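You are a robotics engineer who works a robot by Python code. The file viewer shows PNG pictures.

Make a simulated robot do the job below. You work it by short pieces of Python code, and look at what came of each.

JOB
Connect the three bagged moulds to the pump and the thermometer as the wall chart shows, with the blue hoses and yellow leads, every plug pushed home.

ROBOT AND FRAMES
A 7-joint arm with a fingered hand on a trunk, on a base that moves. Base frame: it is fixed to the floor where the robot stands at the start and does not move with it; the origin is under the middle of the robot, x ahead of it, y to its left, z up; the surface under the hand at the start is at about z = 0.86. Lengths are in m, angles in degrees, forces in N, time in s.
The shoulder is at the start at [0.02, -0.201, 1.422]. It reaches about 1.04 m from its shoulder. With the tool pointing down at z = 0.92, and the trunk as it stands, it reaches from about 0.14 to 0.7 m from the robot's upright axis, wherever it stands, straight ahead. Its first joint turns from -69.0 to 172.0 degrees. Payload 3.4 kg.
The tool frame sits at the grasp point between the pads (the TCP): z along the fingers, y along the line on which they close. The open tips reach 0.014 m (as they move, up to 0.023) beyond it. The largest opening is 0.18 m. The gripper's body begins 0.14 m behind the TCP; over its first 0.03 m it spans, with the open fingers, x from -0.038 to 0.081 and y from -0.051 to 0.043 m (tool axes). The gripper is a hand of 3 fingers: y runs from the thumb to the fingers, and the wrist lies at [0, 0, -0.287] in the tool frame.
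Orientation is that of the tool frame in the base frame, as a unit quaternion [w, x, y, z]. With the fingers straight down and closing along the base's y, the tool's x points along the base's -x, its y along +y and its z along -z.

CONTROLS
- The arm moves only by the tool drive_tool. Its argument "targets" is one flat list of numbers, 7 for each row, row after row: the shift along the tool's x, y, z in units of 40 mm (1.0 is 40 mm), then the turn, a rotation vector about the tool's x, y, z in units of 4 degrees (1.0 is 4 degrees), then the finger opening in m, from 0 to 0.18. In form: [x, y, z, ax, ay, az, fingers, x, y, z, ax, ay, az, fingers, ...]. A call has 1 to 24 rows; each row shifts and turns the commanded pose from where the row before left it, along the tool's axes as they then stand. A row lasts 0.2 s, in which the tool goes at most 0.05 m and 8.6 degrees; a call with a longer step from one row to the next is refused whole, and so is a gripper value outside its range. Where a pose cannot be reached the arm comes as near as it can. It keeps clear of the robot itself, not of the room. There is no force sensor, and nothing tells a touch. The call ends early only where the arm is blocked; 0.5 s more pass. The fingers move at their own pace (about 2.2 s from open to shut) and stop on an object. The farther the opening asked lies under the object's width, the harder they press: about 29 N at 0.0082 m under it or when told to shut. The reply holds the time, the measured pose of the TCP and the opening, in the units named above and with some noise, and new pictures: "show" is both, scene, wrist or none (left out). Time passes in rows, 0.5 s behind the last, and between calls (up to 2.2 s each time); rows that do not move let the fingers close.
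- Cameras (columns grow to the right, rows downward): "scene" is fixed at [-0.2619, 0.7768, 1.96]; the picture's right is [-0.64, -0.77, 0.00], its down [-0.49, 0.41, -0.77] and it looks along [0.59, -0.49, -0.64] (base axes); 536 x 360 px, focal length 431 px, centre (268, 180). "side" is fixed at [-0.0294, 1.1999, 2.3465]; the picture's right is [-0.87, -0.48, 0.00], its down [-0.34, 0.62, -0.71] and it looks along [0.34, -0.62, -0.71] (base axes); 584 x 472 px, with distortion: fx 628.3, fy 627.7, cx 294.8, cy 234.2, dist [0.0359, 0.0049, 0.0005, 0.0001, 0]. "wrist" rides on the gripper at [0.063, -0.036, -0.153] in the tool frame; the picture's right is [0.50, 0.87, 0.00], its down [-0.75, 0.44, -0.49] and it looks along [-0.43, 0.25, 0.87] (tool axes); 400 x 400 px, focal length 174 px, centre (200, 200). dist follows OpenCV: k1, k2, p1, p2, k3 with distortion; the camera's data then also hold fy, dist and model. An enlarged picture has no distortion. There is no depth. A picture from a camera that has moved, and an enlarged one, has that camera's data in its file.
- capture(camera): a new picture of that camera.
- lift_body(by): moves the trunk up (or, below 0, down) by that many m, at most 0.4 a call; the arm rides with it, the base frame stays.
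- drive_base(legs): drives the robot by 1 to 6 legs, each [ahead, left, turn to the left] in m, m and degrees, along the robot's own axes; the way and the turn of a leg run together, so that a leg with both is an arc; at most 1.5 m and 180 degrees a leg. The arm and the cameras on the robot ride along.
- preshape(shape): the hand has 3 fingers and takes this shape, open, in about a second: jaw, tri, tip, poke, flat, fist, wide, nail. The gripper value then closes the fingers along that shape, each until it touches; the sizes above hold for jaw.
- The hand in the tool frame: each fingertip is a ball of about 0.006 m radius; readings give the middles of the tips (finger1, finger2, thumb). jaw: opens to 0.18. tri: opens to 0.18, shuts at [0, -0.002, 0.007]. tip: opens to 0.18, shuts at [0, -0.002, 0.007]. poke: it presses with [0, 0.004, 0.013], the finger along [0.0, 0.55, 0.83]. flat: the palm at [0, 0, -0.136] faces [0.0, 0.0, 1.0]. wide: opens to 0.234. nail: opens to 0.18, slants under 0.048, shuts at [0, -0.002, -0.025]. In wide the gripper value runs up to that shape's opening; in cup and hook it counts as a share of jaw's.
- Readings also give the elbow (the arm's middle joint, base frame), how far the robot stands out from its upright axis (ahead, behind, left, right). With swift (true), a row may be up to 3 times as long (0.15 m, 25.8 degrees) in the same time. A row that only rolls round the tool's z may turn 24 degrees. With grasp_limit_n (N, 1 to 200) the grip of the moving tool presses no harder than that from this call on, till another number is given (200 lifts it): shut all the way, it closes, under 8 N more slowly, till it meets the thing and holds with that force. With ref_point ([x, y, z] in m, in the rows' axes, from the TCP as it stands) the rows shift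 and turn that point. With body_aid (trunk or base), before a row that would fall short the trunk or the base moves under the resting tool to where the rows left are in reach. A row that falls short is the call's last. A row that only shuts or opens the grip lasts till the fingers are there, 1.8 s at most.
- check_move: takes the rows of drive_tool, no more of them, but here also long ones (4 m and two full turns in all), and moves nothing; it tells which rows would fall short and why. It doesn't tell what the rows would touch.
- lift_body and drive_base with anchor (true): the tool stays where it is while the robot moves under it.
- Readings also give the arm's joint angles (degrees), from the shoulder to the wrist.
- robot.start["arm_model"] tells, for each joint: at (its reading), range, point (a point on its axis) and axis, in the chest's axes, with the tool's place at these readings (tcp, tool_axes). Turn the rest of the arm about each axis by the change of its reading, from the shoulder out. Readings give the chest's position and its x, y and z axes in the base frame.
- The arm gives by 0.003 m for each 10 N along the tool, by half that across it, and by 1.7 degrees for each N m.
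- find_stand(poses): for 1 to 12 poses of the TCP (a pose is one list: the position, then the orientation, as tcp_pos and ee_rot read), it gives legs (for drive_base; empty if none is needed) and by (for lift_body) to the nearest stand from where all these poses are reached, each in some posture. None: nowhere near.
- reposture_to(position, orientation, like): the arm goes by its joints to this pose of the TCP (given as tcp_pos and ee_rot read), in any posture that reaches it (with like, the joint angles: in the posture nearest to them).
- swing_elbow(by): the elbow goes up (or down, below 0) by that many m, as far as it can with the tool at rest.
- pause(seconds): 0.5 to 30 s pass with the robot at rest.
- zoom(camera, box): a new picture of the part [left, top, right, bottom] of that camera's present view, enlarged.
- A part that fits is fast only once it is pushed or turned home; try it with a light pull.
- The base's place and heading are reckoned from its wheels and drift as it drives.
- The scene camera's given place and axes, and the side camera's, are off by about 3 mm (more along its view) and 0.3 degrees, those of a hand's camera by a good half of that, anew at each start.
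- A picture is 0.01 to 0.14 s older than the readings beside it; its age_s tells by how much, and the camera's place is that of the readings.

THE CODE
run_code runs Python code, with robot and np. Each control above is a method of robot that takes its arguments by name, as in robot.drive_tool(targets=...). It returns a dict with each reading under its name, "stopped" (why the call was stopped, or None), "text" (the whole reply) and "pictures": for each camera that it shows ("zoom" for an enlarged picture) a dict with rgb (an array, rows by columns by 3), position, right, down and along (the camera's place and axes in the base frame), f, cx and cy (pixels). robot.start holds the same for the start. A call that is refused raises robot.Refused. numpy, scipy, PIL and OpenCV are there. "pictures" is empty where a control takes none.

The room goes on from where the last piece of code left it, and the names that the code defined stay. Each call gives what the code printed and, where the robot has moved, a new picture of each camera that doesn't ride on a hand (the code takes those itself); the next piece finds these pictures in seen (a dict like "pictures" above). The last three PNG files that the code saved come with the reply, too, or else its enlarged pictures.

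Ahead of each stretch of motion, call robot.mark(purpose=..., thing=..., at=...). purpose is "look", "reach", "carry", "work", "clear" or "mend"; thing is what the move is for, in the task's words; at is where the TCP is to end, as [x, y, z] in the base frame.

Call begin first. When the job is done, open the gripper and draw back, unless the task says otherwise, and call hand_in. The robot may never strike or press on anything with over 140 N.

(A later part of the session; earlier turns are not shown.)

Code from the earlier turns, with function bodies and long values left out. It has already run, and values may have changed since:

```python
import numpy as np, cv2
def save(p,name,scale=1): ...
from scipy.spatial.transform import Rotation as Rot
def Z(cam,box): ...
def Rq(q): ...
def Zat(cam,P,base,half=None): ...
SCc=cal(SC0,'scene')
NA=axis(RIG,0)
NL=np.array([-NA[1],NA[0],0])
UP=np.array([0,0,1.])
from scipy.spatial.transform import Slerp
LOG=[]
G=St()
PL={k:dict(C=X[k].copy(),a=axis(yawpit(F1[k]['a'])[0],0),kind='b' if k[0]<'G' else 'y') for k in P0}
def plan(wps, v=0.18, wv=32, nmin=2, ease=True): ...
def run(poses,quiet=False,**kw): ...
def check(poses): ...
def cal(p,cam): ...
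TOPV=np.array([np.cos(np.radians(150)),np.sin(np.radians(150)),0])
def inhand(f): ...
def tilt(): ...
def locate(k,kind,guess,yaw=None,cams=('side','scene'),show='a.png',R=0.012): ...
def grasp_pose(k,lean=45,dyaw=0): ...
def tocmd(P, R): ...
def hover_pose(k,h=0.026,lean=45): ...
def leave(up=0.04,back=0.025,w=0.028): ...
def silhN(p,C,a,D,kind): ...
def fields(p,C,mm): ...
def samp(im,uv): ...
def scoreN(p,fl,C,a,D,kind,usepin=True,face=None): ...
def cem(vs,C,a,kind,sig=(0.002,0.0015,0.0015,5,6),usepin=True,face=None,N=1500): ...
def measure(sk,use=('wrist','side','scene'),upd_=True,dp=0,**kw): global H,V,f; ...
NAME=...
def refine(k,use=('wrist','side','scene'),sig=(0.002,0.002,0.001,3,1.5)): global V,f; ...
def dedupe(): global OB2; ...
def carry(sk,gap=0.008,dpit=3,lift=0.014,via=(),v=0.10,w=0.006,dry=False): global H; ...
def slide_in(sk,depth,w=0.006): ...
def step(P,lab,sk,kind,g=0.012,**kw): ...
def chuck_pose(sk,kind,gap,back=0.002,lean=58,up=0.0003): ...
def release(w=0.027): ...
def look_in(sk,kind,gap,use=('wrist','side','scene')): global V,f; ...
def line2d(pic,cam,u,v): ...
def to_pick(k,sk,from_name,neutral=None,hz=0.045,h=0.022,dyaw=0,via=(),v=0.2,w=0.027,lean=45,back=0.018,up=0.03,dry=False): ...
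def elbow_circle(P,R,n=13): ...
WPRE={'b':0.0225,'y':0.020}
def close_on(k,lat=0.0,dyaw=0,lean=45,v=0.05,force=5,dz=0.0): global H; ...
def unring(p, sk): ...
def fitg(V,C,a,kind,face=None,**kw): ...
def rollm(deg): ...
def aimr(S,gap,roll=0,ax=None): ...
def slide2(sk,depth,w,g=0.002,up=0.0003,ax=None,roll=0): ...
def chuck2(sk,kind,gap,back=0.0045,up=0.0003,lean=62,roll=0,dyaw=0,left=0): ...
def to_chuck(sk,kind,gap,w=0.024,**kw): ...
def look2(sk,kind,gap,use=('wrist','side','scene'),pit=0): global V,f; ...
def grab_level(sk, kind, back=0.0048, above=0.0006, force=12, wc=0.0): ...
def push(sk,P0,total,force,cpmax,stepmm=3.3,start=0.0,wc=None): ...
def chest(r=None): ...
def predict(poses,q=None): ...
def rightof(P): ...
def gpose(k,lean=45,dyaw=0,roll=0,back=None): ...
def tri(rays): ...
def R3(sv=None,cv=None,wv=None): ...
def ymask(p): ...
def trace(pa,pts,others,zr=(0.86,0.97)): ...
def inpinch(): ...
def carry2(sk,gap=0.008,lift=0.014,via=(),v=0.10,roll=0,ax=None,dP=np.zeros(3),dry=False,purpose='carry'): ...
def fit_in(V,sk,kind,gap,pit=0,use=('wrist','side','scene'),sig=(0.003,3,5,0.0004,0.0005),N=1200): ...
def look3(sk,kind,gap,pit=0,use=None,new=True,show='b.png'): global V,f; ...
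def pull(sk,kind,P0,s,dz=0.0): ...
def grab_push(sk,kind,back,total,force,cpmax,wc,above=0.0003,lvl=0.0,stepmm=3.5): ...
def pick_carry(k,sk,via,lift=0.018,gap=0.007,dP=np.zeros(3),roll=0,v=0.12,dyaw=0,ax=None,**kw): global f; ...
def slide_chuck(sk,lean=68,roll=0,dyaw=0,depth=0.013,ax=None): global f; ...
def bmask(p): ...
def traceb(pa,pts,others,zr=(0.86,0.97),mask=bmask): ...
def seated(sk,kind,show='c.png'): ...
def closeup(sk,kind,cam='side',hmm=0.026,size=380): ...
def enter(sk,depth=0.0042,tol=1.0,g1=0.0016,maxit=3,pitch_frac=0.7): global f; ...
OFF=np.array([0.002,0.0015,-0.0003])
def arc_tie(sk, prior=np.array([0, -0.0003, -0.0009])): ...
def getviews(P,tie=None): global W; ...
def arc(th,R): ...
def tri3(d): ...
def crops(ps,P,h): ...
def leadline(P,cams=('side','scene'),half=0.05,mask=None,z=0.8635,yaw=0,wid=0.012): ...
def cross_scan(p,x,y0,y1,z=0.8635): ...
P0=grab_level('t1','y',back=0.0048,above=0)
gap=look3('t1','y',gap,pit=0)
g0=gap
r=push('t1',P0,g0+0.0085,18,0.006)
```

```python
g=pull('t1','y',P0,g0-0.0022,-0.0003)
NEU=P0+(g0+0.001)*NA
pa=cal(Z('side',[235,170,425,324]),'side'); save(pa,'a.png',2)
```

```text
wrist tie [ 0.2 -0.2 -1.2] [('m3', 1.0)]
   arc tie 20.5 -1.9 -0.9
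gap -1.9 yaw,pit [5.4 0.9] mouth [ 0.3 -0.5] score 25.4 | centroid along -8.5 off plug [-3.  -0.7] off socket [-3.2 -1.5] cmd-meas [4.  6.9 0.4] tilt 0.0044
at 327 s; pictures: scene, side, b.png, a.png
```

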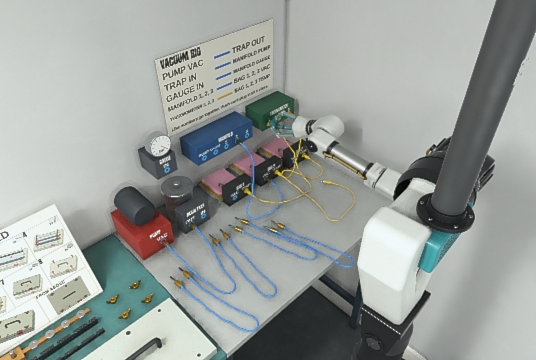

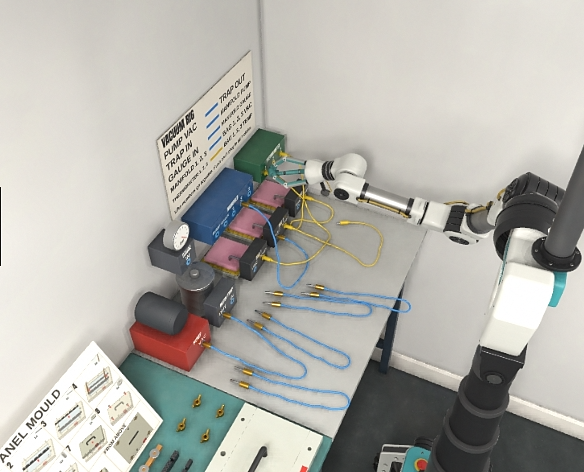

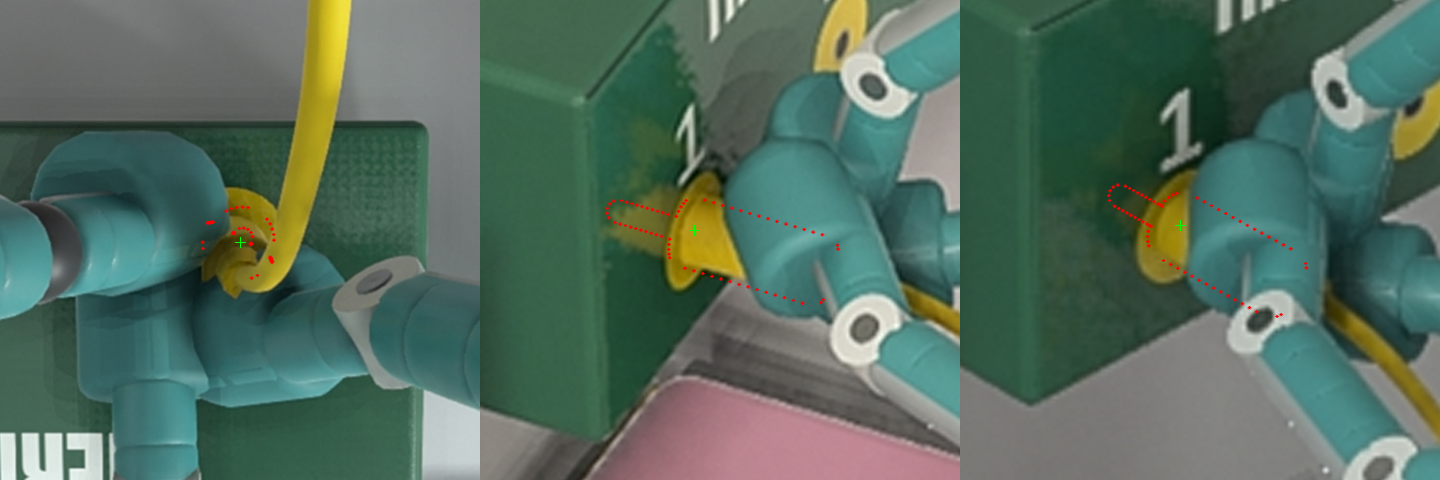

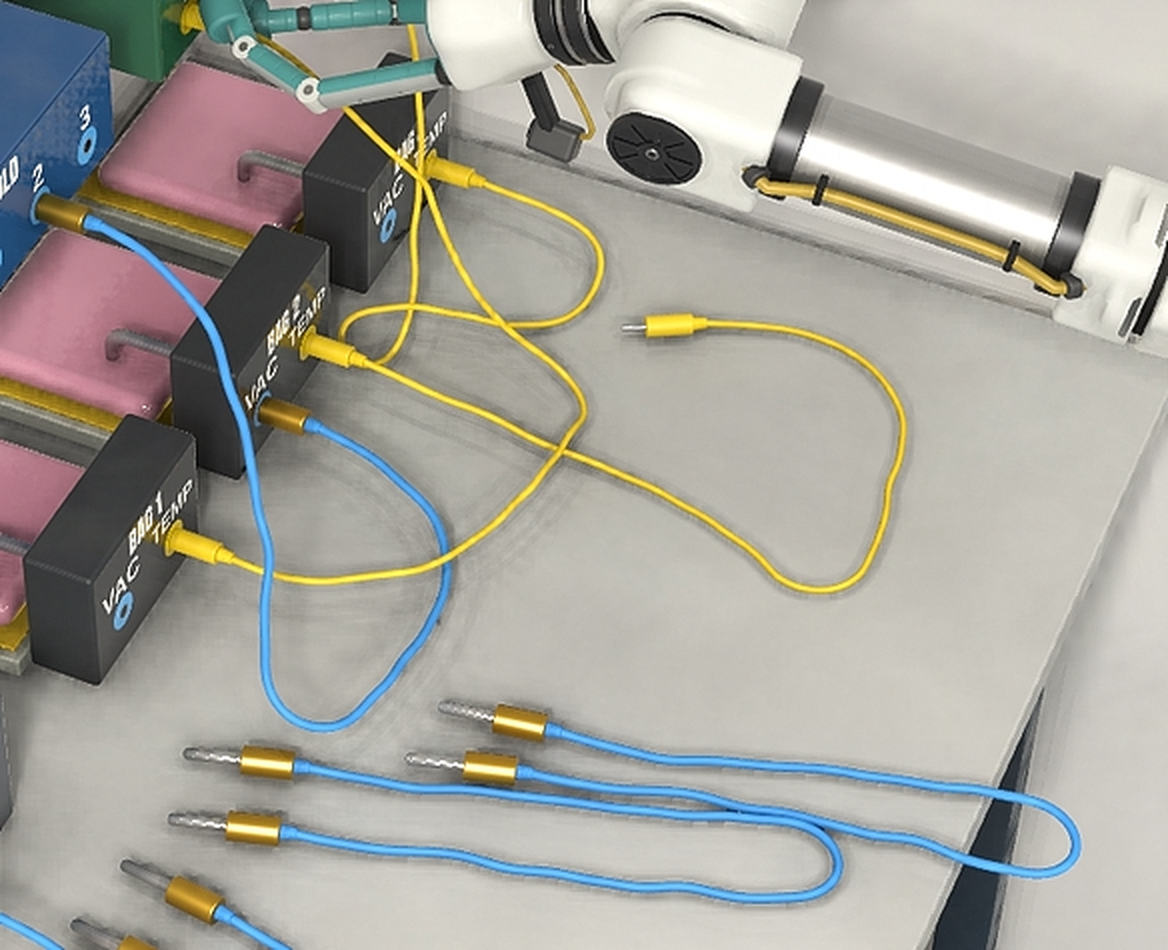

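```python
print(G.tips, G.w)
f=locate('E2','b',(0.517,0.066),yaw=14,show='a.png')
print(NAME['v3'],NAME['t1'])
to_pick('E2','v3',NAME['t1'],neutral=NEU,via=[((0.70,-0.125,1.085),0.25),((0.56,-0.01,1.02),0.65)],w=0.026,up=0.03,back=0.024,dry=True)
```

```text
[[-0.0154  0.005  -0.0011]
 [-0.0068 -0.0091  0.004 ]
 [-0.0003 -0.0045  0.0048]] 0.0046
E2 [0.5175 0.0658 0.8694] 13.6 [67, 63]
blue hose plug for BAG 3 VAC yellow lead plug for THERMOMETER 1
16 rows; every row is in reach
fingertips at the last pose, as now bent (base frame): [[0.52, 0.062, 0.911], [0.514, 0.053, 0.897], [0.511, 0.06, 0.893]]
at 327 s; pictures: scene, side, a.png
```

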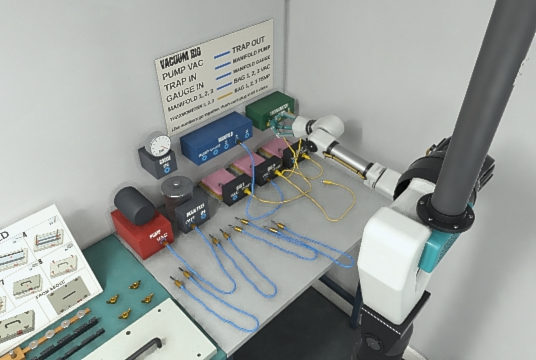

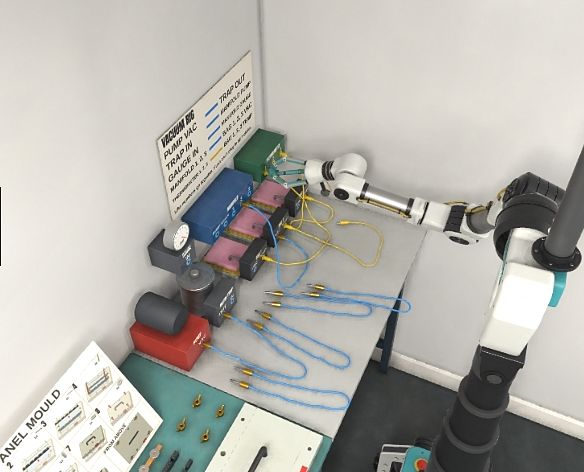

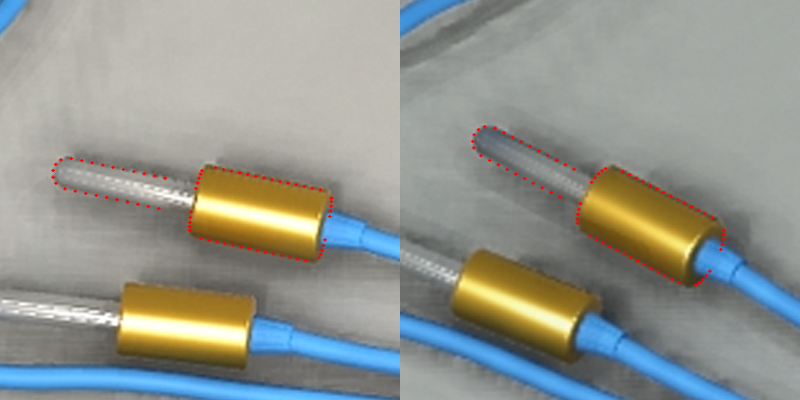

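```python
Pn=G.cp+0.0012*NA
robot.mark(purpose='clear',thing=NAME['t1'],at=[float(x) for x in Pn+0.03*UP-0.024*NA])
r=run([(Pn,G.cR.copy(),G.cw),(Pn,G.cR.copy(),0.026)],grasp_limit_n=5); print(G.tips,tilt())
g=look3('t1','y',0.0005)
```

```text
t 328.0 tcp [ 0.8023 -0.1426  1.0557] lag mm (axis,left,up) [-5.2 -2.4  1.5] rot [-0.01 -0.34 -0.21] w 0.0272
   tips r [19.9 19.4 20.1] z [6.6 7.2 7.7] q [18.6, 33.0, -7.0, 83.3, 22.9, -31.5, -48.4] elbow [0.1749, -0.1345, 1.1244]
[[ 0.0171  0.0102  0.0066]
 [-0.0171  0.0091  0.0072]
 [ 0.0002 -0.0201  0.0077]] 0.003
wrist tie [ 0.   0.1 -0.4] [('t1', 0.92)]
   arc tie 66.0 -0.0 -0.5
gap 0.7 yaw,pit [3.7 2.5] mouth [ 0.3 -0.3] score 35.9 | centroid along -6.0 off plug [-0.1  1.7] off socket [0.2 0.5] cmd-meas [ 5.4  3.5 -1.5] tilt 0.003
at 328 s; pictures: scene, side, b.png
```

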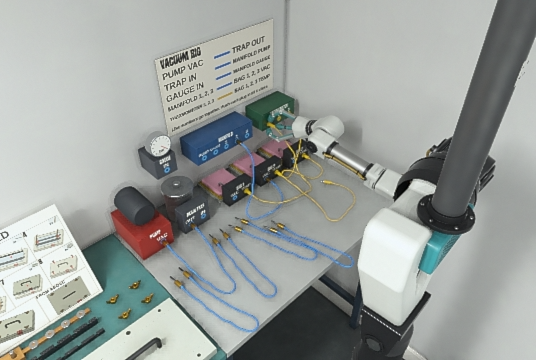

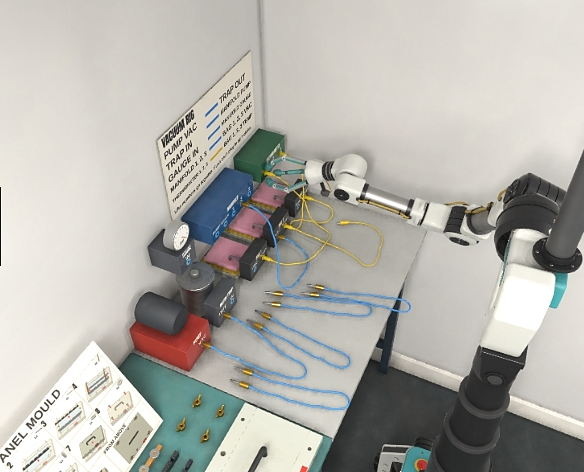

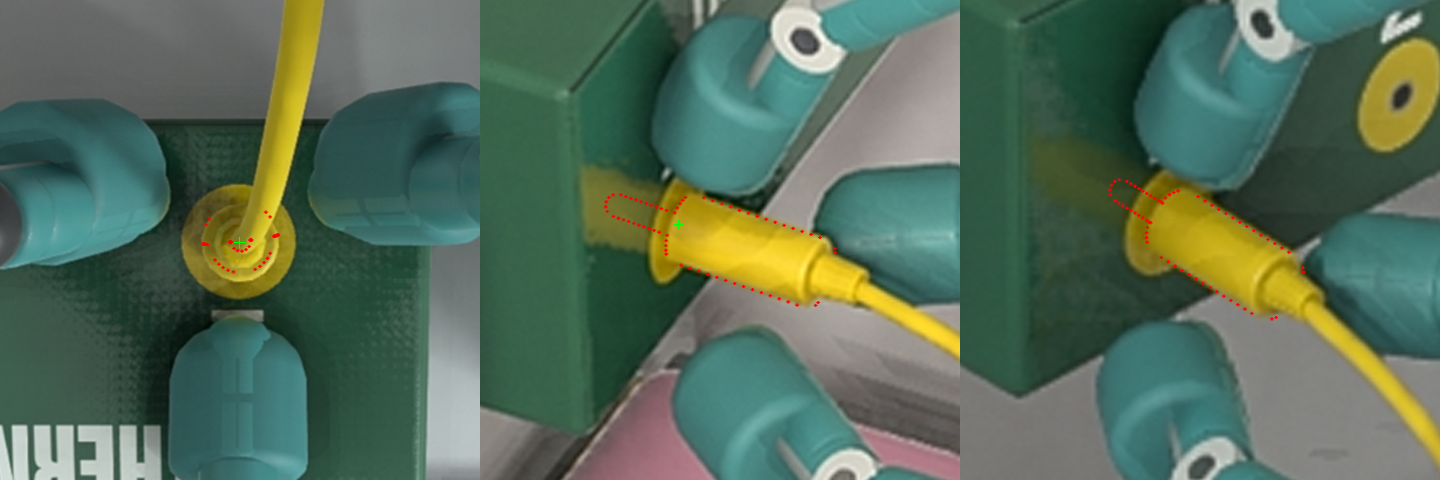

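```python
def goto_pick(k,sk,via,dyaw=0,lean=45,roll=0,w=0.026,up=0.03,back=0.024,h=0.022,hz=0.045,v=0.2,dry=False,left=0):
    Pg,Rp=gpose(k,lean,dyaw,roll); Ph=Pg+h*UP-0.006*PL[k]['a']+OFF
    p1=G.cp+up*UP-back*NA+left*NL; Rs=Slerp([0,1],Rot.from_matrix([G.cR,Rp]))
    wps=[(p1,Rs([0.1]).as_matrix()[0],w)]+[(np.array(p_),Rs([fr]).as_matrix()[0],w) for p_,fr in via]+[(Ph+(hz-h)*UP,Rs([0.95]).as_matrix()[0],w),(Ph,Rp,w)]
    path=plan(wps,v=v); q,e,wr=predict(path); print(q,e,rightof(e),wr,rightof(wr))
    if dry: check(path); return
    robot.mark(purpose='reach',thing=NAME[sk],at=[float(x) for x in Ph])
    r=run(path+[path[-1]]); print('stands out',r['stands out']); return r
r=goto_pick('E2','v3',via=[((0.70,-0.125,1.085),0.25),((0.56,-0.01,1.02),0.65)],dyaw=5)
refine('E2')
pa=cal(Z('side',[265,170,395,275]),'side'); save(pa,'a.png',2)
pb=cal(Zat('scene',np.array([0.66,-0.15,0.92]),SCc,half=70),'scene'); save(pb,'c.png',2)
```

```text
[-14.2  28.7 -15.7 119.1   8.6 -52.5 -40.3] [-0.019 -0.135  1.082] 0.382 [0.318 0.    1.103] 0.296
t 332.2 tcp [0.5077 0.0617 0.8987] lag mm (axis,left,up) [-3.2 -3.3 -1.2] rot [-0.04 -0.17 -0.43] w 0.0272
   tips r [19.9 19.4 19.1] z [6.6 7.2 6.8] q [-15.1, 27.3, -14.9, 119.5, 7.4, -52.7, -41.1] elbow [-0.0233, -0.124, 1.0796]
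stands out [0.542, 0.278, 0.256, 0.452]
wrist tie [-0.4 -0.1  0.7] [('y1', 0.85), ('tin', 1.0), ('m1', 1.0), ('mg', 1.0)]
C [0.5179 0.0658 0.8698] yaw,pitch [13.3 -0.4] score 90.0 | plug - pinch [ 12.2  -0.6 -19.7]
moved [ 0.4 -0.2  0.4]
at 332 s; pictures: scene, side, b.png, a.png, c.png
```

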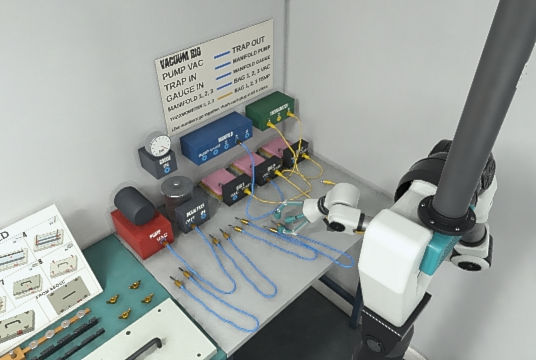

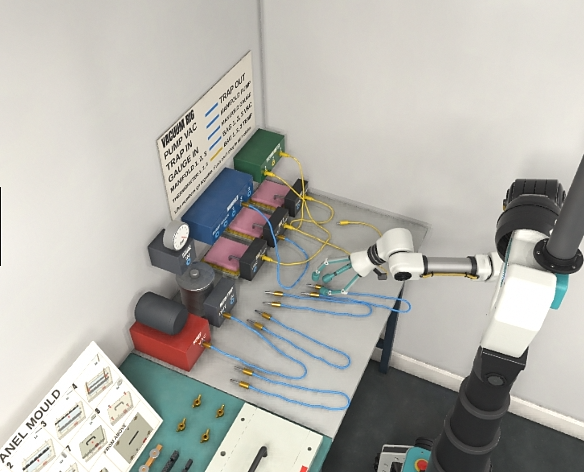

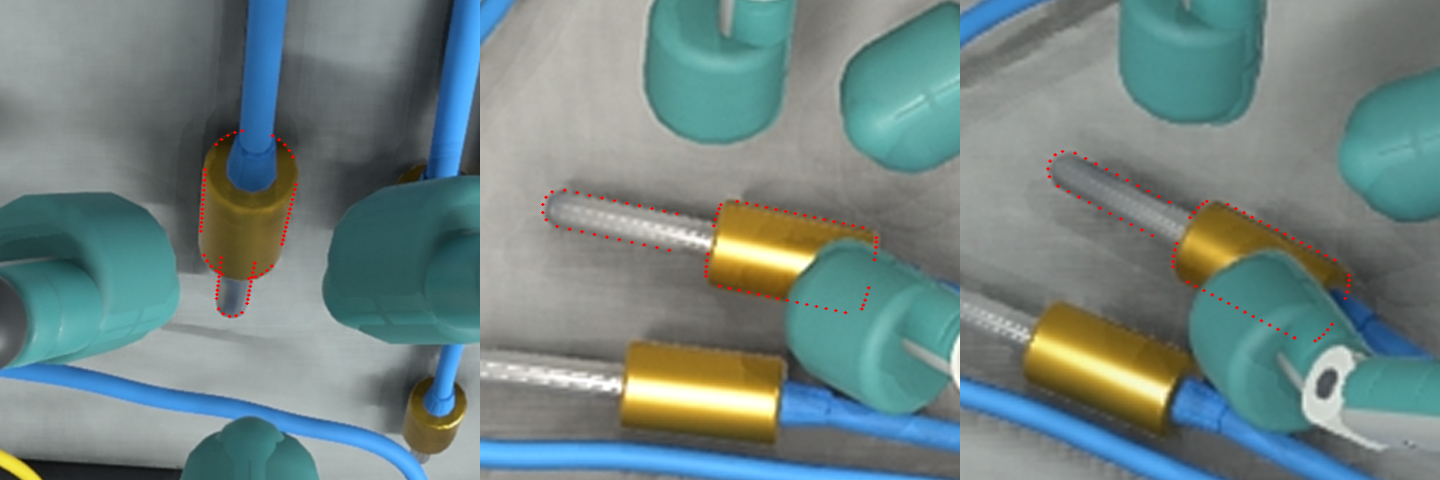

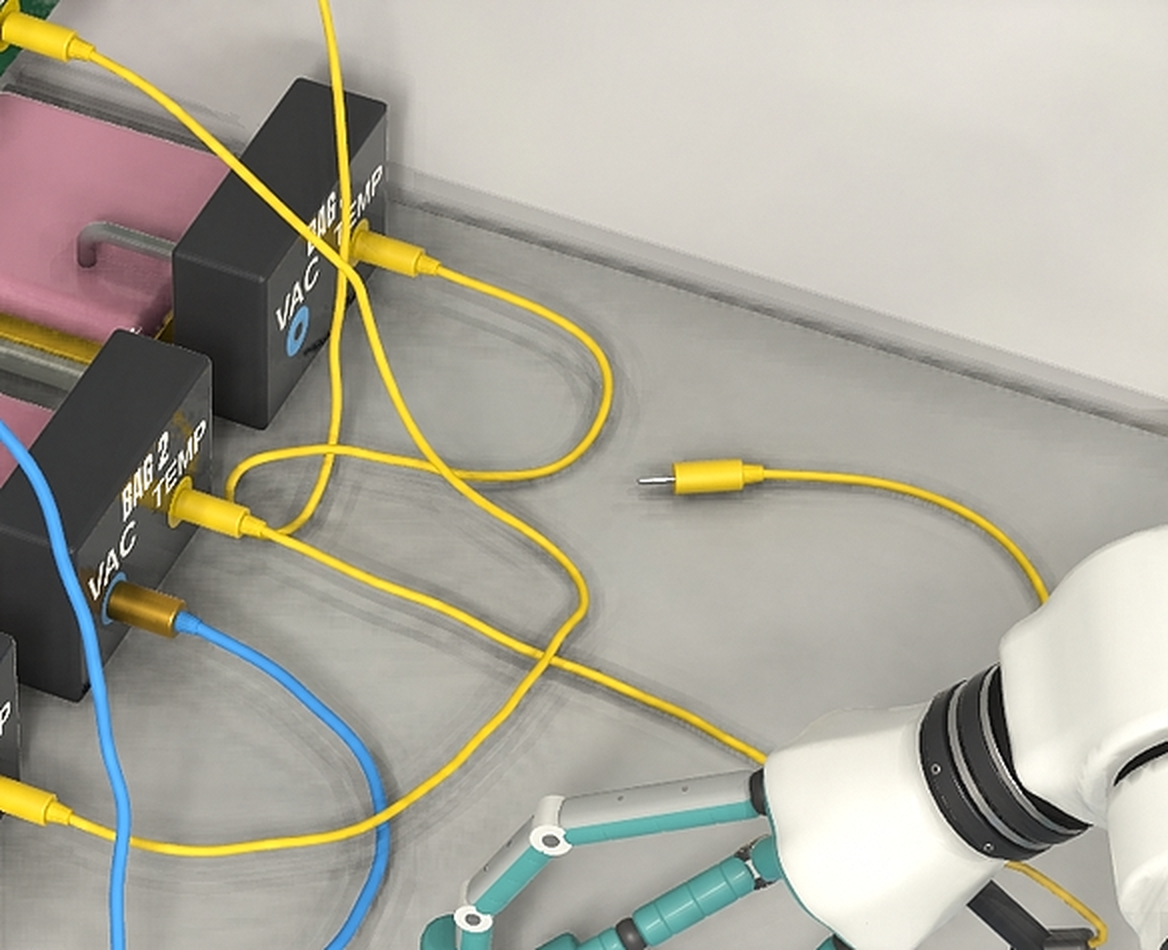

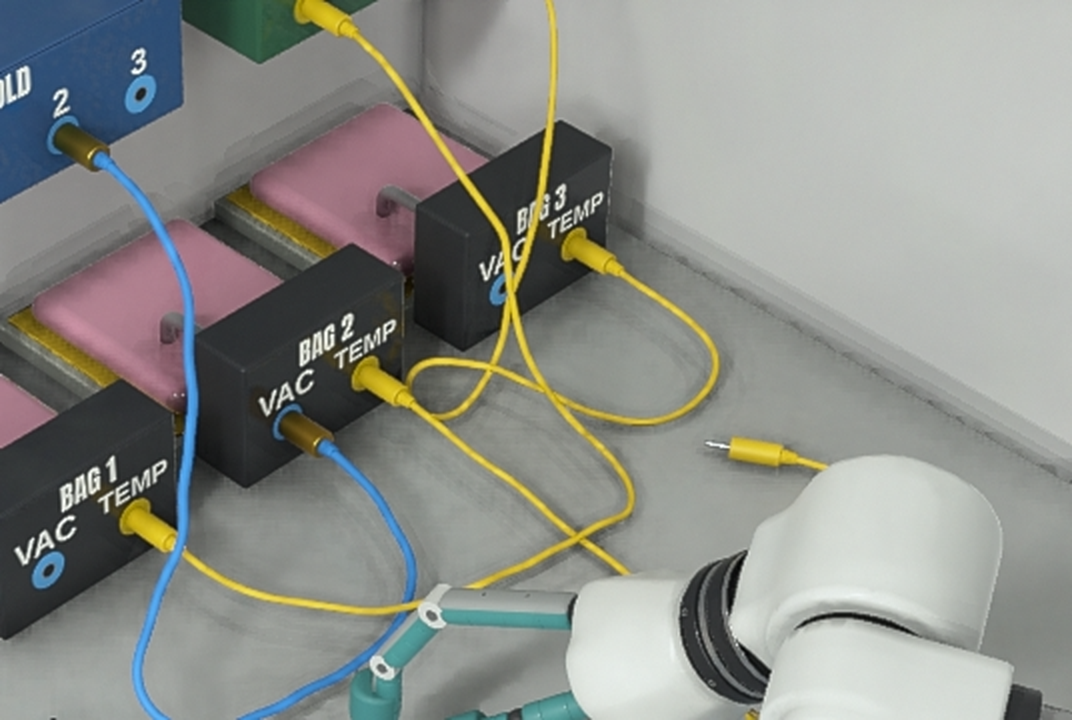

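```python
print('K'); _=traceb(pa,[(130,75),(200,135),(280,205),(350,272),(375,345),(420,437),(475,497),(540,542),(585,600),(550,650),(500,712),(440,775)],[pb],zr=(0.858,1.07),mask=ymask)
print('M'); _=traceb(pa,[(328,30),(340,120),(346,200),(341,300),(333,350),(336,420),(320,495),(240,470),(290,452),(390,458),(510,477),(580,450),(608,390),(570,330)],[pb],zr=(0.858,1.07),mask=ymask)
```

```text
K
(130, 75) [(0.773, -0.136, 1.055)]
(200, 135) [(0.749, -0.144, 1.031)]
(280, 205) [(0.787, -0.272, 0.884), (0.714, -0.139, 1.016)]
(350, 272) [(0.714, -0.194, 0.942), (0.689, -0.148, 0.988)]
(375, 345) [(0.679, -0.147, 0.958)]
(420, 437) [(0.655, -0.139, 0.929), (0.635, -0.099, 0.972)]
(475, 497) [(0.641, -0.157, 0.89), (0.583, -0.041, 1.015), (0.57, -0.014, 1.044)]
(540, 542) [(0.622, -0.175, 0.861), (0.532, 0.015, 1.066)]
(585, 600) [(0.59, -0.149, 0.868)]
(550, 650) [(0.589, -0.118, 0.869), (0.573, -0.085, 0.907), (0.568, -0.074, 0.919)]
(500, 712) [(0.589, -0.079, 0.872)]
(440, 775) []
M
(328, 30) [(0.749, -0.24, 1.011)]
(340, 120) [(0.737, -0.227, 0.982)]
(346, 200) [(0.726, -0.213, 0.958)]
(341, 300) [(0.718, -0.193, 0.926), (0.704, -0.169, 0.952)]
(333, 350) [(0.718, -0.188, 0.905)]
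(336, 420) [(0.705, -0.167, 0.892)]
(320, 495) [(0.699, -0.144, 0.875), (0.656, -0.065, 0.961)]
(240, 470) [(0.727, -0.132, 0.885)]
(290, 452) [(0.715, -0.149, 0.886)]
(390, 458) [(0.687, -0.177, 0.872), (0.678, -0.159, 0.891), (0.675, -0.153, 0.898), (0.672, -0.148, 0.904), (0.669, -0.142, 0.91), (0.654, -0.113, 0.941)]
(510, 477) [(0.643, -0.192, 0.87), (0.59, -0.081, 0.988), (0.564, -0.028, 1.045)]
(580, 450) [(0.629, -0.222, 0.865)]
(608, 390) [(0.632, -0.252, 0.871)]
(570, 330) [(0.661, -0.277, 0.87)]
at 332 s; pictures: none, as the robot has not moved
```

```python
robot.mark(purpose='reach',thing=NAME['v3'],at=[float(x) for x in grasp_pose('E2')[0]])
WPRE['b']=0.0218
close_on('E2',dyaw=4,lat=-0.0005,force=5)
WPRE['b']=0.0225
f=measure(None,show='b.png'); inpinch()
via=[((0.53,-0.05,0.935),0.35),((0.585,-0.185,0.93),0.8),((0.645,-0.211,0.905),1.0)]
_=carry2('v3',0.007,0.02,via=via,roll=-3,dP=np.array([0.0015,0.001,0.0015]),v=0.13,dry=True)
```

```text
t 334.0 tcp [0.5154 0.065  0.8771] lag mm (axis,left,up) [-2.1 -0.8 -0.1] rot [-0.25 -0.48 -0.2 ] w 0.0161
   tips r [13.6 10.3 12.6] z [7.  6.1 6.5] q [-14.1, 25.9, -15.6, 115.4, 6.4, -49.9, -41.2] elbow [-0.0236, -0.1182, 1.0731]
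tilt 0.0015 0.0013
wrist tie [0.2 1.4 0.1] [('y1', 0.92), ('tin', 1.0), ('m1', 1.0), ('mg', 0.65)]
C [0.5193 0.065  0.8683] yaw,pitch [13.5 -0.4] score 59.3 | plug - pinch [ 2.9 -0.7 -1.1]
in hand change [-0.6 -0.5 -1.3] lean_eff 45.7 dw [ 0.  -0.1  0.1]
   plug-pinch [ 3.1  0.1 -0.5] top finger-plug [ 8.6  0.7 12.6]
end [ 0.692 -0.205  0.902] q [ 10.5  44.1 -12.5  80.7  40.  -40.3 -56.7] elbow [ 0.126 -0.2    1.15 ] 0.467 wrist max right 0.544
19 rows; every row is in reach
fingertips at the last pose, as now bent (base frame): [[0.688, -0.196, 0.893], [0.699, -0.206, 0.905], [0.689, -0.22, 0.894]]
at 334 s; pictures: scene, side, b.png
```

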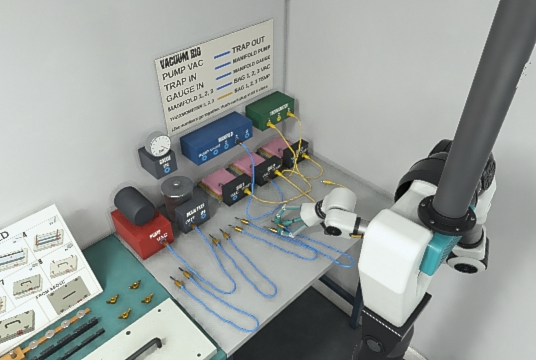

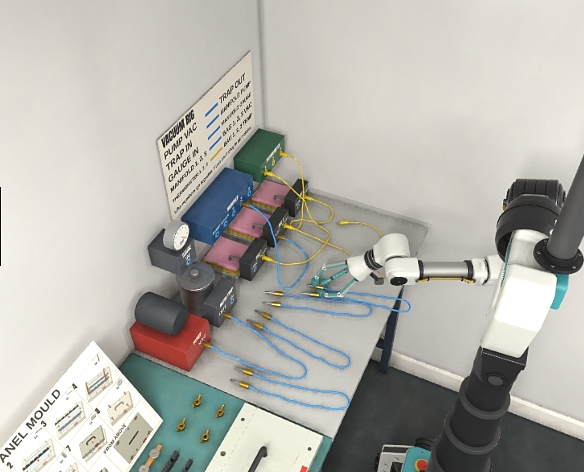

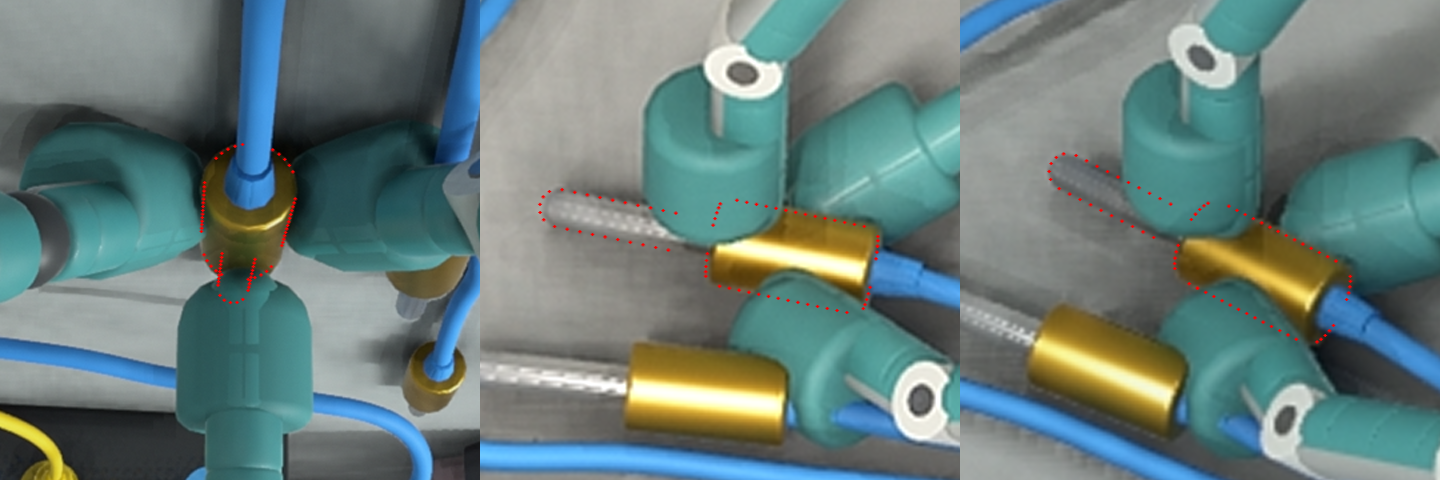

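```python
r=carry2('v3',0.007,0.02,via=via,roll=-3,dP=np.array([0.0015,0.001,0.001]),v=0.13)
f=measure('v3',sig=(0.003,0.002,0.002,4,5),show='b.png'); inpinch()
pa=cal(Z('side',[255,170,415,299]),'side'); save(pa,'a.png',2)
```

```text
end [ 0.692 -0.205  0.901] q [ 10.5  44.1 -12.6  80.6  40.  -40.2 -56.7] elbow [ 0.126 -0.2    1.15 ] 0.467 wrist max right 0.544
t 338.2 tcp [ 0.6875 -0.2091  0.9003] lag mm (axis,left,up) [-4.7 -3.7 -1.1] rot [-0.09 -0.24 -0.05] w 0.0072
   tips r [10.1 10.2  9.2] z [7.  6.9 7.1] q [8.3, 44.6, -11.7, 83.1, 38.3, -40.0, -54.6] elbow [0.1173, -0.2027, 1.1506]
[0.676, 0.278, 0.256, 0.61] 0.0027
wrist tie [-0.5 -0.7 -0.8] [('t3', 0.71), ('t1', 0.79), ('y1', 0.79)]
C [ 0.6897 -0.2114  0.8953] yaw,pitch [-2.2  1.4] score 37.0 | plug - pinch [ 0.8 -3.4  1.9]
tip - socket [-10.2  -7.9   4.8] front-socket [-40.   -4.6   4.1]
in hand change [-1.5 -3.   3.6] lean_eff 43.7 dw [-0.  -0.   0.1]
   plug-pinch [ 0.8 -3.   1.8] top finger-plug [9.7 5.5 8.6]
at 338 s; pictures: scene, side, b.png, a.png
```

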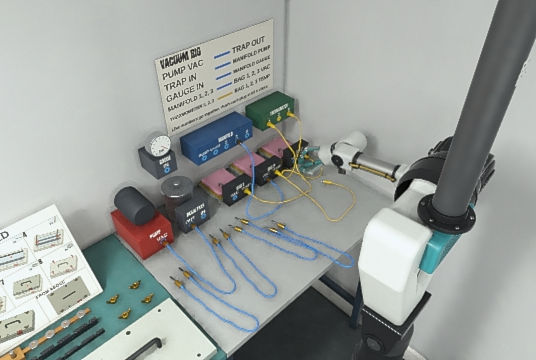

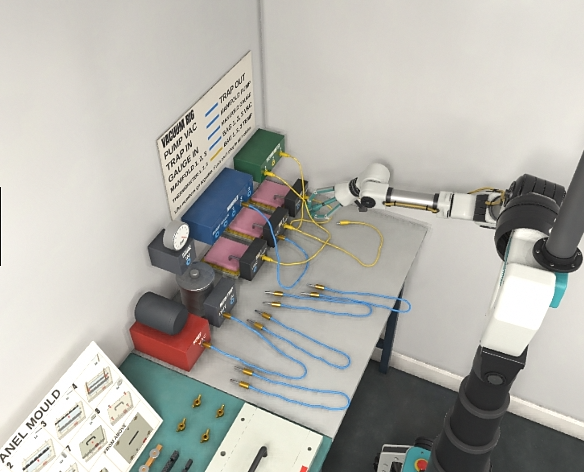

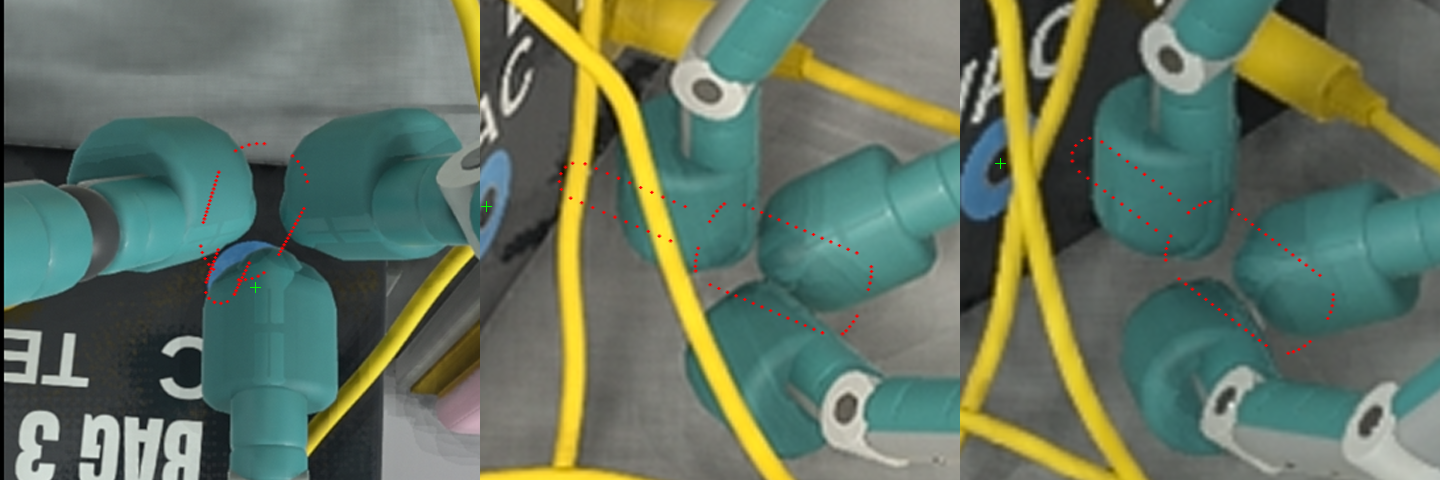

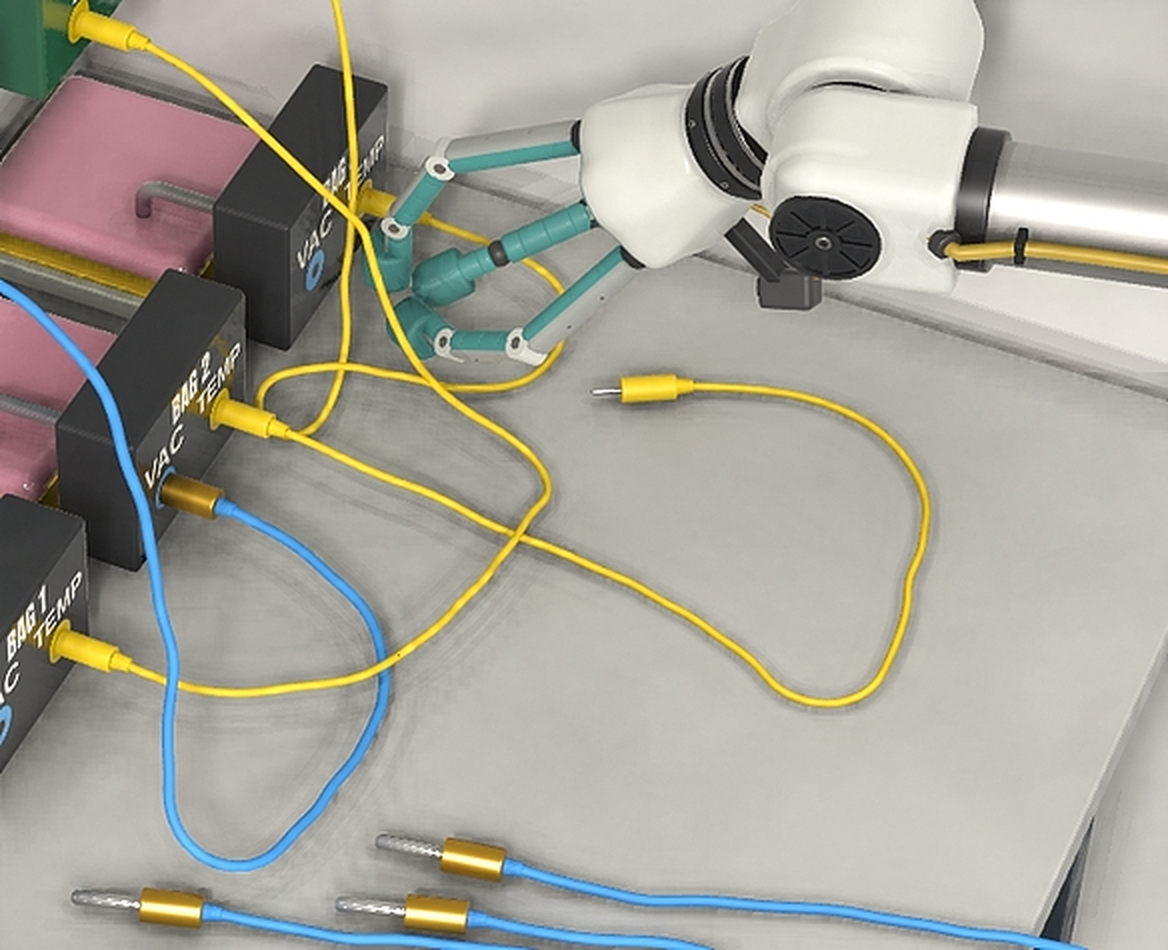

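```python
for i,l in enumerate(LOG):
    t=np.array(l['fingertips']); p=l['tcp_pos']
    if p[2]<0.885 and l['width']<0.0175 and p[0]<0.66:
        print(i,l['clock'],np.round(p,4),l['width'],(1000*np.hypot(t[:,0],t[:,1])).round(1),'-> next',LOG[i+1]['width'] if i+1<len(LOG) else None, (1000*np.hypot(*np.array(LOG[i+1]['fingertips'])[:,:2].T)).round(1) if i+1<len(LOG) else None)
f=locate('E2','b',(0.5175,0.066),yaw=14,show='a.png')
f=locate('E1','b',(0.518,0.099),yaw=20,show='b.png')
```

```text
6 10.7 [0.5147 0.346  0.8812] 0.0108 [ 8.4  3.3 10.6] -> next 0.0298 [20.1 19.6 20.9]
9 14.2 [0.5184 0.3435 0.8766] 0.014 [14.2 10.1 11.7] -> next 0.0139 [13.8  8.  11.7]
40 56.3 [0.5827 0.3782 0.8769] 0.0146 [14.5 10.4 13.1] -> next 0.0133 [14.5  7.7 13.1]
44 62.8 [0.5984 0.3869 0.8769] 0.0137 [13.3 10.1 12.9] -> next 0.0149 [12.8  8.9 12.9]
90 114.8 [ 0.563  -0.1909  0.8755] 0.0127 [12.   7.4 10.5] -> next 0.0121 [12.9  7.1 11.3]
108 136.9 [ 0.6512 -0.1767  0.8764] 0.0149 [11.   6.9 12.4] -> next 0.0142 [11.7  5.8 12.8]
143 203.0 [0.6352 0.0127 0.8782] 0.0142 [13.6 10.4 11.7] -> next 0.0142 [13.7  9.2 12.3]
151 220.2 [0.6373 0.0635 0.8772] 0.0155 [13.7 10.4 12.1] -> next 0.0153 [13.4 10.4 12.9]
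159 239.2 [ 0.5515 -0.0718  0.8765] 0.0107 [10.7  7.2 10.9] -> next 0.0133 [10.7  8.9 10.9]
160 241.1 [ 0.5536 -0.0725  0.8761] 0.0133 [10.7  8.9 10.9] -> next 0.0107 [10.7  6.4 12.5]
176 266.1 [ 0.5595 -0.1074  0.8774] 0.0119 [11.9  8.  11.1] -> next 0.0103 [12.1  6.4 11.1]
177 267.3 [ 0.56   -0.0938  0.8768] 0.0103 [12.1  6.4 11.1] -> next 0.0102 [12.   8.   9.8]
178 268.2 [ 0.5599 -0.0939  0.8765] 0.0102 [12.   8.   9.8] -> next 0.0104 [11.   5.6 11.8]
193 306.5 [ 0.6275 -0.0963  0.8773] 0.0095 [11.8  6.1 10.5] -> next 0.0093 [11.8  6.1 12.2]
194 308.1 [ 0.5923 -0.1184  0.8834] 0.0093 [11.8  6.1 12.2] -> next 0.0187 [15.4 15.  13.7]
196 312.4 [ 0.5942 -0.1178  0.8761] 0.0125 [12.4  9.  10.8] -> next 0.0119 [11.8  9.  12.6]
208 334.0 [0.5154 0.065  0.8771] 0.0161 [13.6 10.3 12.6] -> next 0.0072 [10.1 10.2  9.2]
E2 [0.5172 0.0647 0.8694] 14.6 [66, 62]
E1 [0.5172 0.0983 0.8694] 21.7 [64, 46]
at 338 s; pictures: a.png, b.png
```

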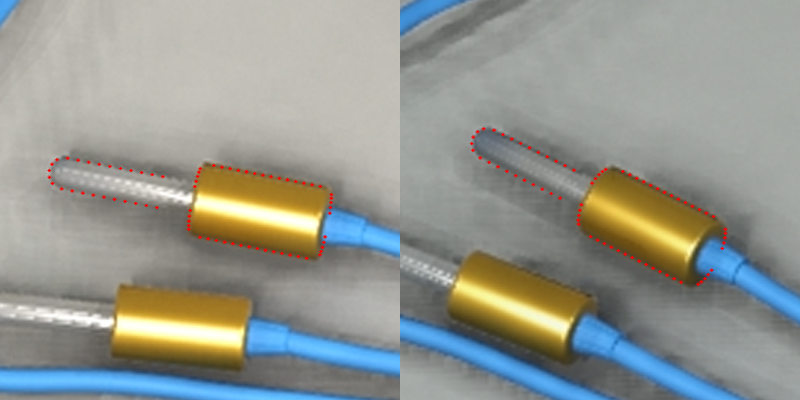

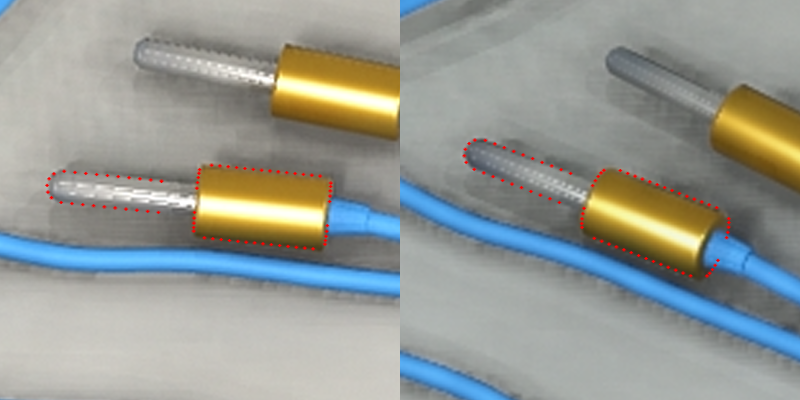

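```python
for i in (9,40,44,143,151,207,208):
    l=LOG[i]; R=Rq(l['ee_rot']); t=np.array(l['fingertips']); T=np.array(l['tcp_pos'])+t@R.T
    pm=(T[0]+T[2])/2; fw=R@TOPV; fw[2]=0; fw/=np.linalg.norm(fw); lf=np.cross(UP,fw)
    print(i,'z',(1000*(T[:,2]-0.8694)).round(1),'fwd',(1000*(T-pm)@fw).round(1),'lat',(1000*(T-pm)@lf).round(1),'tilt',l['chest axes'][2][0],l['width'],l.get('stopped'))
print(LOG[208]['text'][:900])
print(LOG[209]['text'][:900])
```

```text
9 z [-1.8 10.1 -1.9] fwd [ 0.4 10.3 -0.4] lat [ 11.6  -1.1 -11.6] tilt 0.0016 0.014 None
40 z [-1.7 10.  -2.2] fwd [ 0.4 11.2 -0.4] lat [ 12.4  -1.3 -12.4] tilt 0.0019 0.0146 None
44 z [-1.  10.2 -1.8] fwd [ 0.7 10.4 -0.7] lat [ 11.8  -1.3 -11.8] tilt 0.0021 0.0137 None
143 z [-0.4 11.3 -0.4] fwd [-0.  11.2  0. ] lat [ 11.2  -1.3 -11.2] tilt 0.002 0.0142 None
151 z [-1.5 11.3 -1.2] fwd [ 0.3 10.9 -0.3] lat [ 11.3  -0.9 -11.3] tilt 0.002 0.0155 None
207 z [17.7 37.9 17.6] fwd [-0.  20.9  0. ] lat [ 16.9  -1.1 -16.9] tilt 0.0015 0.0272 None
208 z [-1.  10.7 -1.4] fwd [ 0.6 10.9 -0.6] lat [ 11.7  -0.6 -11.7] tilt 0.0013 0.0161 None
clock: 334.0
tcp_pos: [0.5154, 0.065, 0.8771]
ee_rot: [0.353, 0.099, 0.917, 0.154]
width: 0.0161
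shape: jaw
fingertips: [[0.0108, 0.0082, 0.007], [-0.0088, 0.0054, 0.0061], [0.0002, -0.0126, 0.0065]]
joint angles: [-14.1, 25.9, -15.6, 115.4, 6.4, -49.9, -41.2]
elbow: [-0.0236, -0.1182, 1.0731]
joints allow a turn about the tool's z of: [100.0, -240.0]
trunk travel left (down, up): [-0.528, 0.015]
robot x, y, heading: [-0.0353, 0.2489, 8.1]
stands out: [0.544, 0.278, 0.256, 0.443]
chest position: [-0.0347, 0.2412, 1.4205]
chest axes: [[0.9905, 0.1374, -0.0007], [-0.1374, 0.9905, 0.0039], [0.0013, -0.0038, 1.0]]
clock: 338.2
tcp_pos: [0.6875, -0.2091, 0.9003]
ee_rot: [0.372, 0.164, 0.908, 0.104]
width: 0.0072
shape: jaw
fingertips: [[0.0088, 0.005, 0.007], [-0.0084, 0.0057, 0.0069], [-0.0001, -0.0092, 0.0071]]
joint angles: [8.3, 44.6, -11.7, 83.1, 38.3, -40.0, -54.6]
elbow: [0.1173, -0.2027, 1.1506]
joints allow a turn about the tool's z of: [350.0, -270.0]
trunk travel left (down, up): [-0.528, 0.015]
robot x, y, heading: [-0.0352, 0.2489, 8.1]
stands out: [0.676, 0.278, 0.256, 0.61]
chest position: [-0.0326, 0.2396, 1.4215]
chest axes: [[0.9905, 0.1374, -0.0019], [-0.1373, 0.9905, 0.0056], [0.0027, -0.0053, 1.0]]
at 338 s; pictures: none, as the robot has not moved
```

```python
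Pg,Rp=gpose('E2',45,3,0); Ph=Pg+0.02*UP-0.005*PL['E2']['a']+OFF
Rs=Slerp([0,1],Rot.from_matrix([G.cR,Rp])); w=0.026
wps=[(G.cp+np.array([-0.05,-0.003,0.02]),G.cR,0.012),(np.array([0.575,-0.16,0.95]),Rs([0.25]).as_matrix()[0],w),(np.array([0.52,-0.02,0.945]),Rs([0.7]).as_matrix()[0],w),(Ph+0.018*UP,Rs([0.95]).as_matrix()[0],w),(Ph,Rp,w)]
path=plan(wps,v=0.2); print(predict(path))
robot.mark(purpose='mend',thing=NAME['v3'],at=[float(x) for x in Ph])
r=run(path+[path[-1]]); print(r['stands out'])
refine('E2')
```

```text
(array([-14. ,  29.3, -16.7, 118.5,   7.2, -52.1, -37.9]), array([-0.017, -0.138,  1.084]), array([0.318, 0.003, 1.101]))
t 341.2 tcp [0.5075 0.0616 0.8967] lag mm (axis,left,up) [-4.  -2.3 -1.2] rot [-0.01 -0.19 -0.19] w 0.026
   tips r [19.7 18.8 19.6] z [7.3 6.9 6.4] q [-15.1, 27.3, -15.4, 119.2, 6.2, -52.5, -39.5] elbow [-0.0241, -0.1266, 1.0814]
[0.542, 0.278, 0.256, 0.452]
wrist tie [ 0.6 -0.1  0.1] [('y1', 0.85), ('tin', 1.0), ('m1', 1.0)]
C [0.5178 0.0642 0.8691] yaw,pitch [14.4 -0.1] score 91.1 | plug - pinch [ 11.6  -0.5 -18. ]
moved [ 0.4 -0.6 -0.3]
at 341 s; pictures: scene, side, b.png
```

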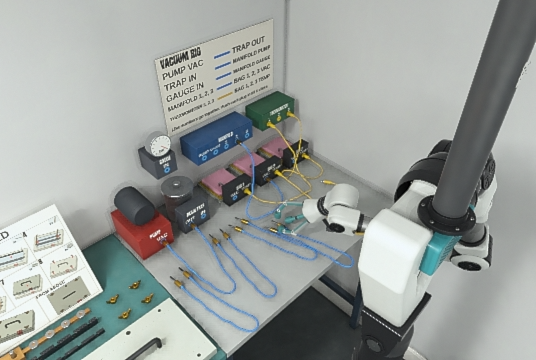

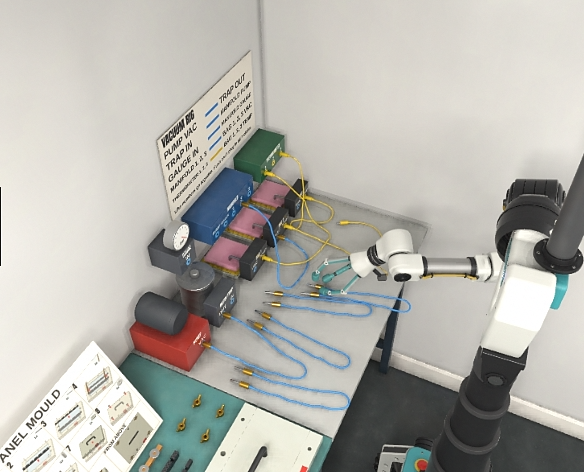

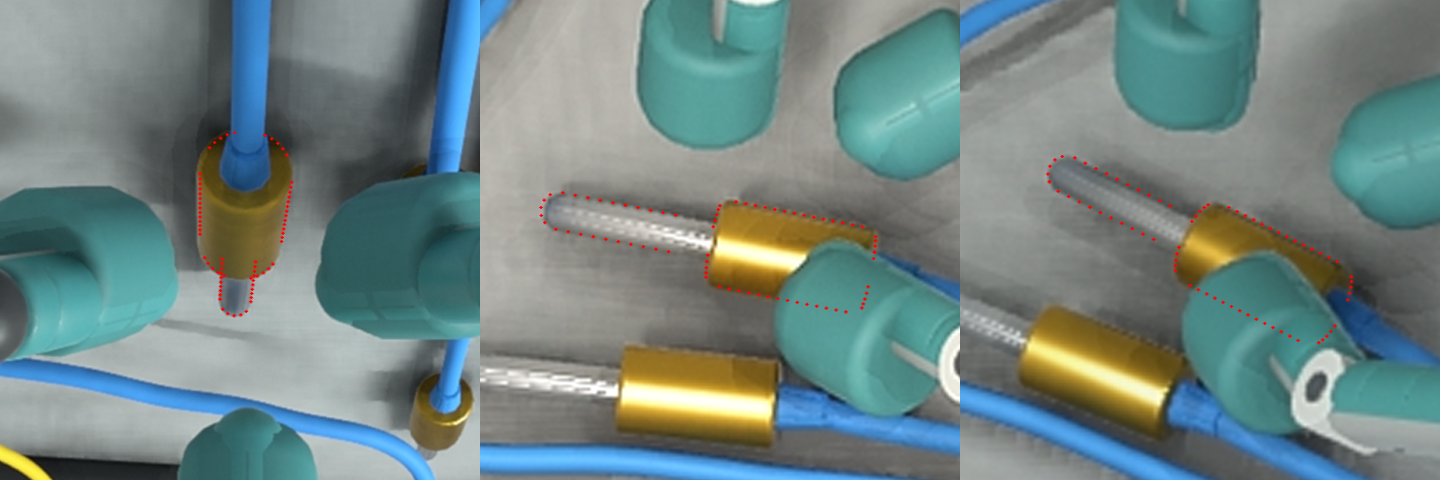

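```python
k='E2'; Pg,Rp=grasp_pose(k,46,1); l=np.cross(UP,PL[k]['a']); Pc,Rc=tocmd(Pg-0.0005*PL[k]['a'],Rp)
path=plan([(Pc+0.010*UP-0.001*PL[k]['a']-0.001*l,Rc,0.026),(Pc+0.002*UP-0.0015*l,Rc,0.0225),(Pc+0.0006*UP-0.0095*l,Rc,0.0225),(Pc-0.0008*UP-0.0085*l,Rc,0.0225)],v=0.04)
robot.mark(purpose='mend',thing=NAME['v3'],at=[float(x) for x in path[-1][0]])
r=run(path); print(tilt())
PL[k]['C']=PL[k]['C']-0.007*l
refine(k,sig=(0.002,0.003,0.001,6,1.5)); H=inhand(f); inpinch()
```

```text
t 342.9 tcp [0.5177 0.0543 0.8781] lag mm (axis,left,up) [-1.6 -2.6  2. ] rot [-0.31 -0.39 -0.41] w 0.0208
   tips r [16.  18.  15.5] z [7.1 7.6 7.2] q [-14.8, 25.3, -15.0, 115.0, 4.0, -49.0, -38.8] elbow [-0.0288, -0.113, 1.073]
0.0009
wrist tie [ 0.2  0.9 -0. ] [('y1', 0.92), ('v2', 0.73), ('tin', 1.0), ('m1', 1.0)]
C [0.5203 0.0581 0.8691] yaw,pitch [19.2  0.3] score 79.0 | plug - pinch [ 4.5  1.3 -0.2]
moved [0.9 0.5 0. ]
   plug-pinch [ 4.7  1.5 -0.3] top finger-plug [13.3 -2.7 18.8]
at 343 s; pictures: scene, side, b.png
```

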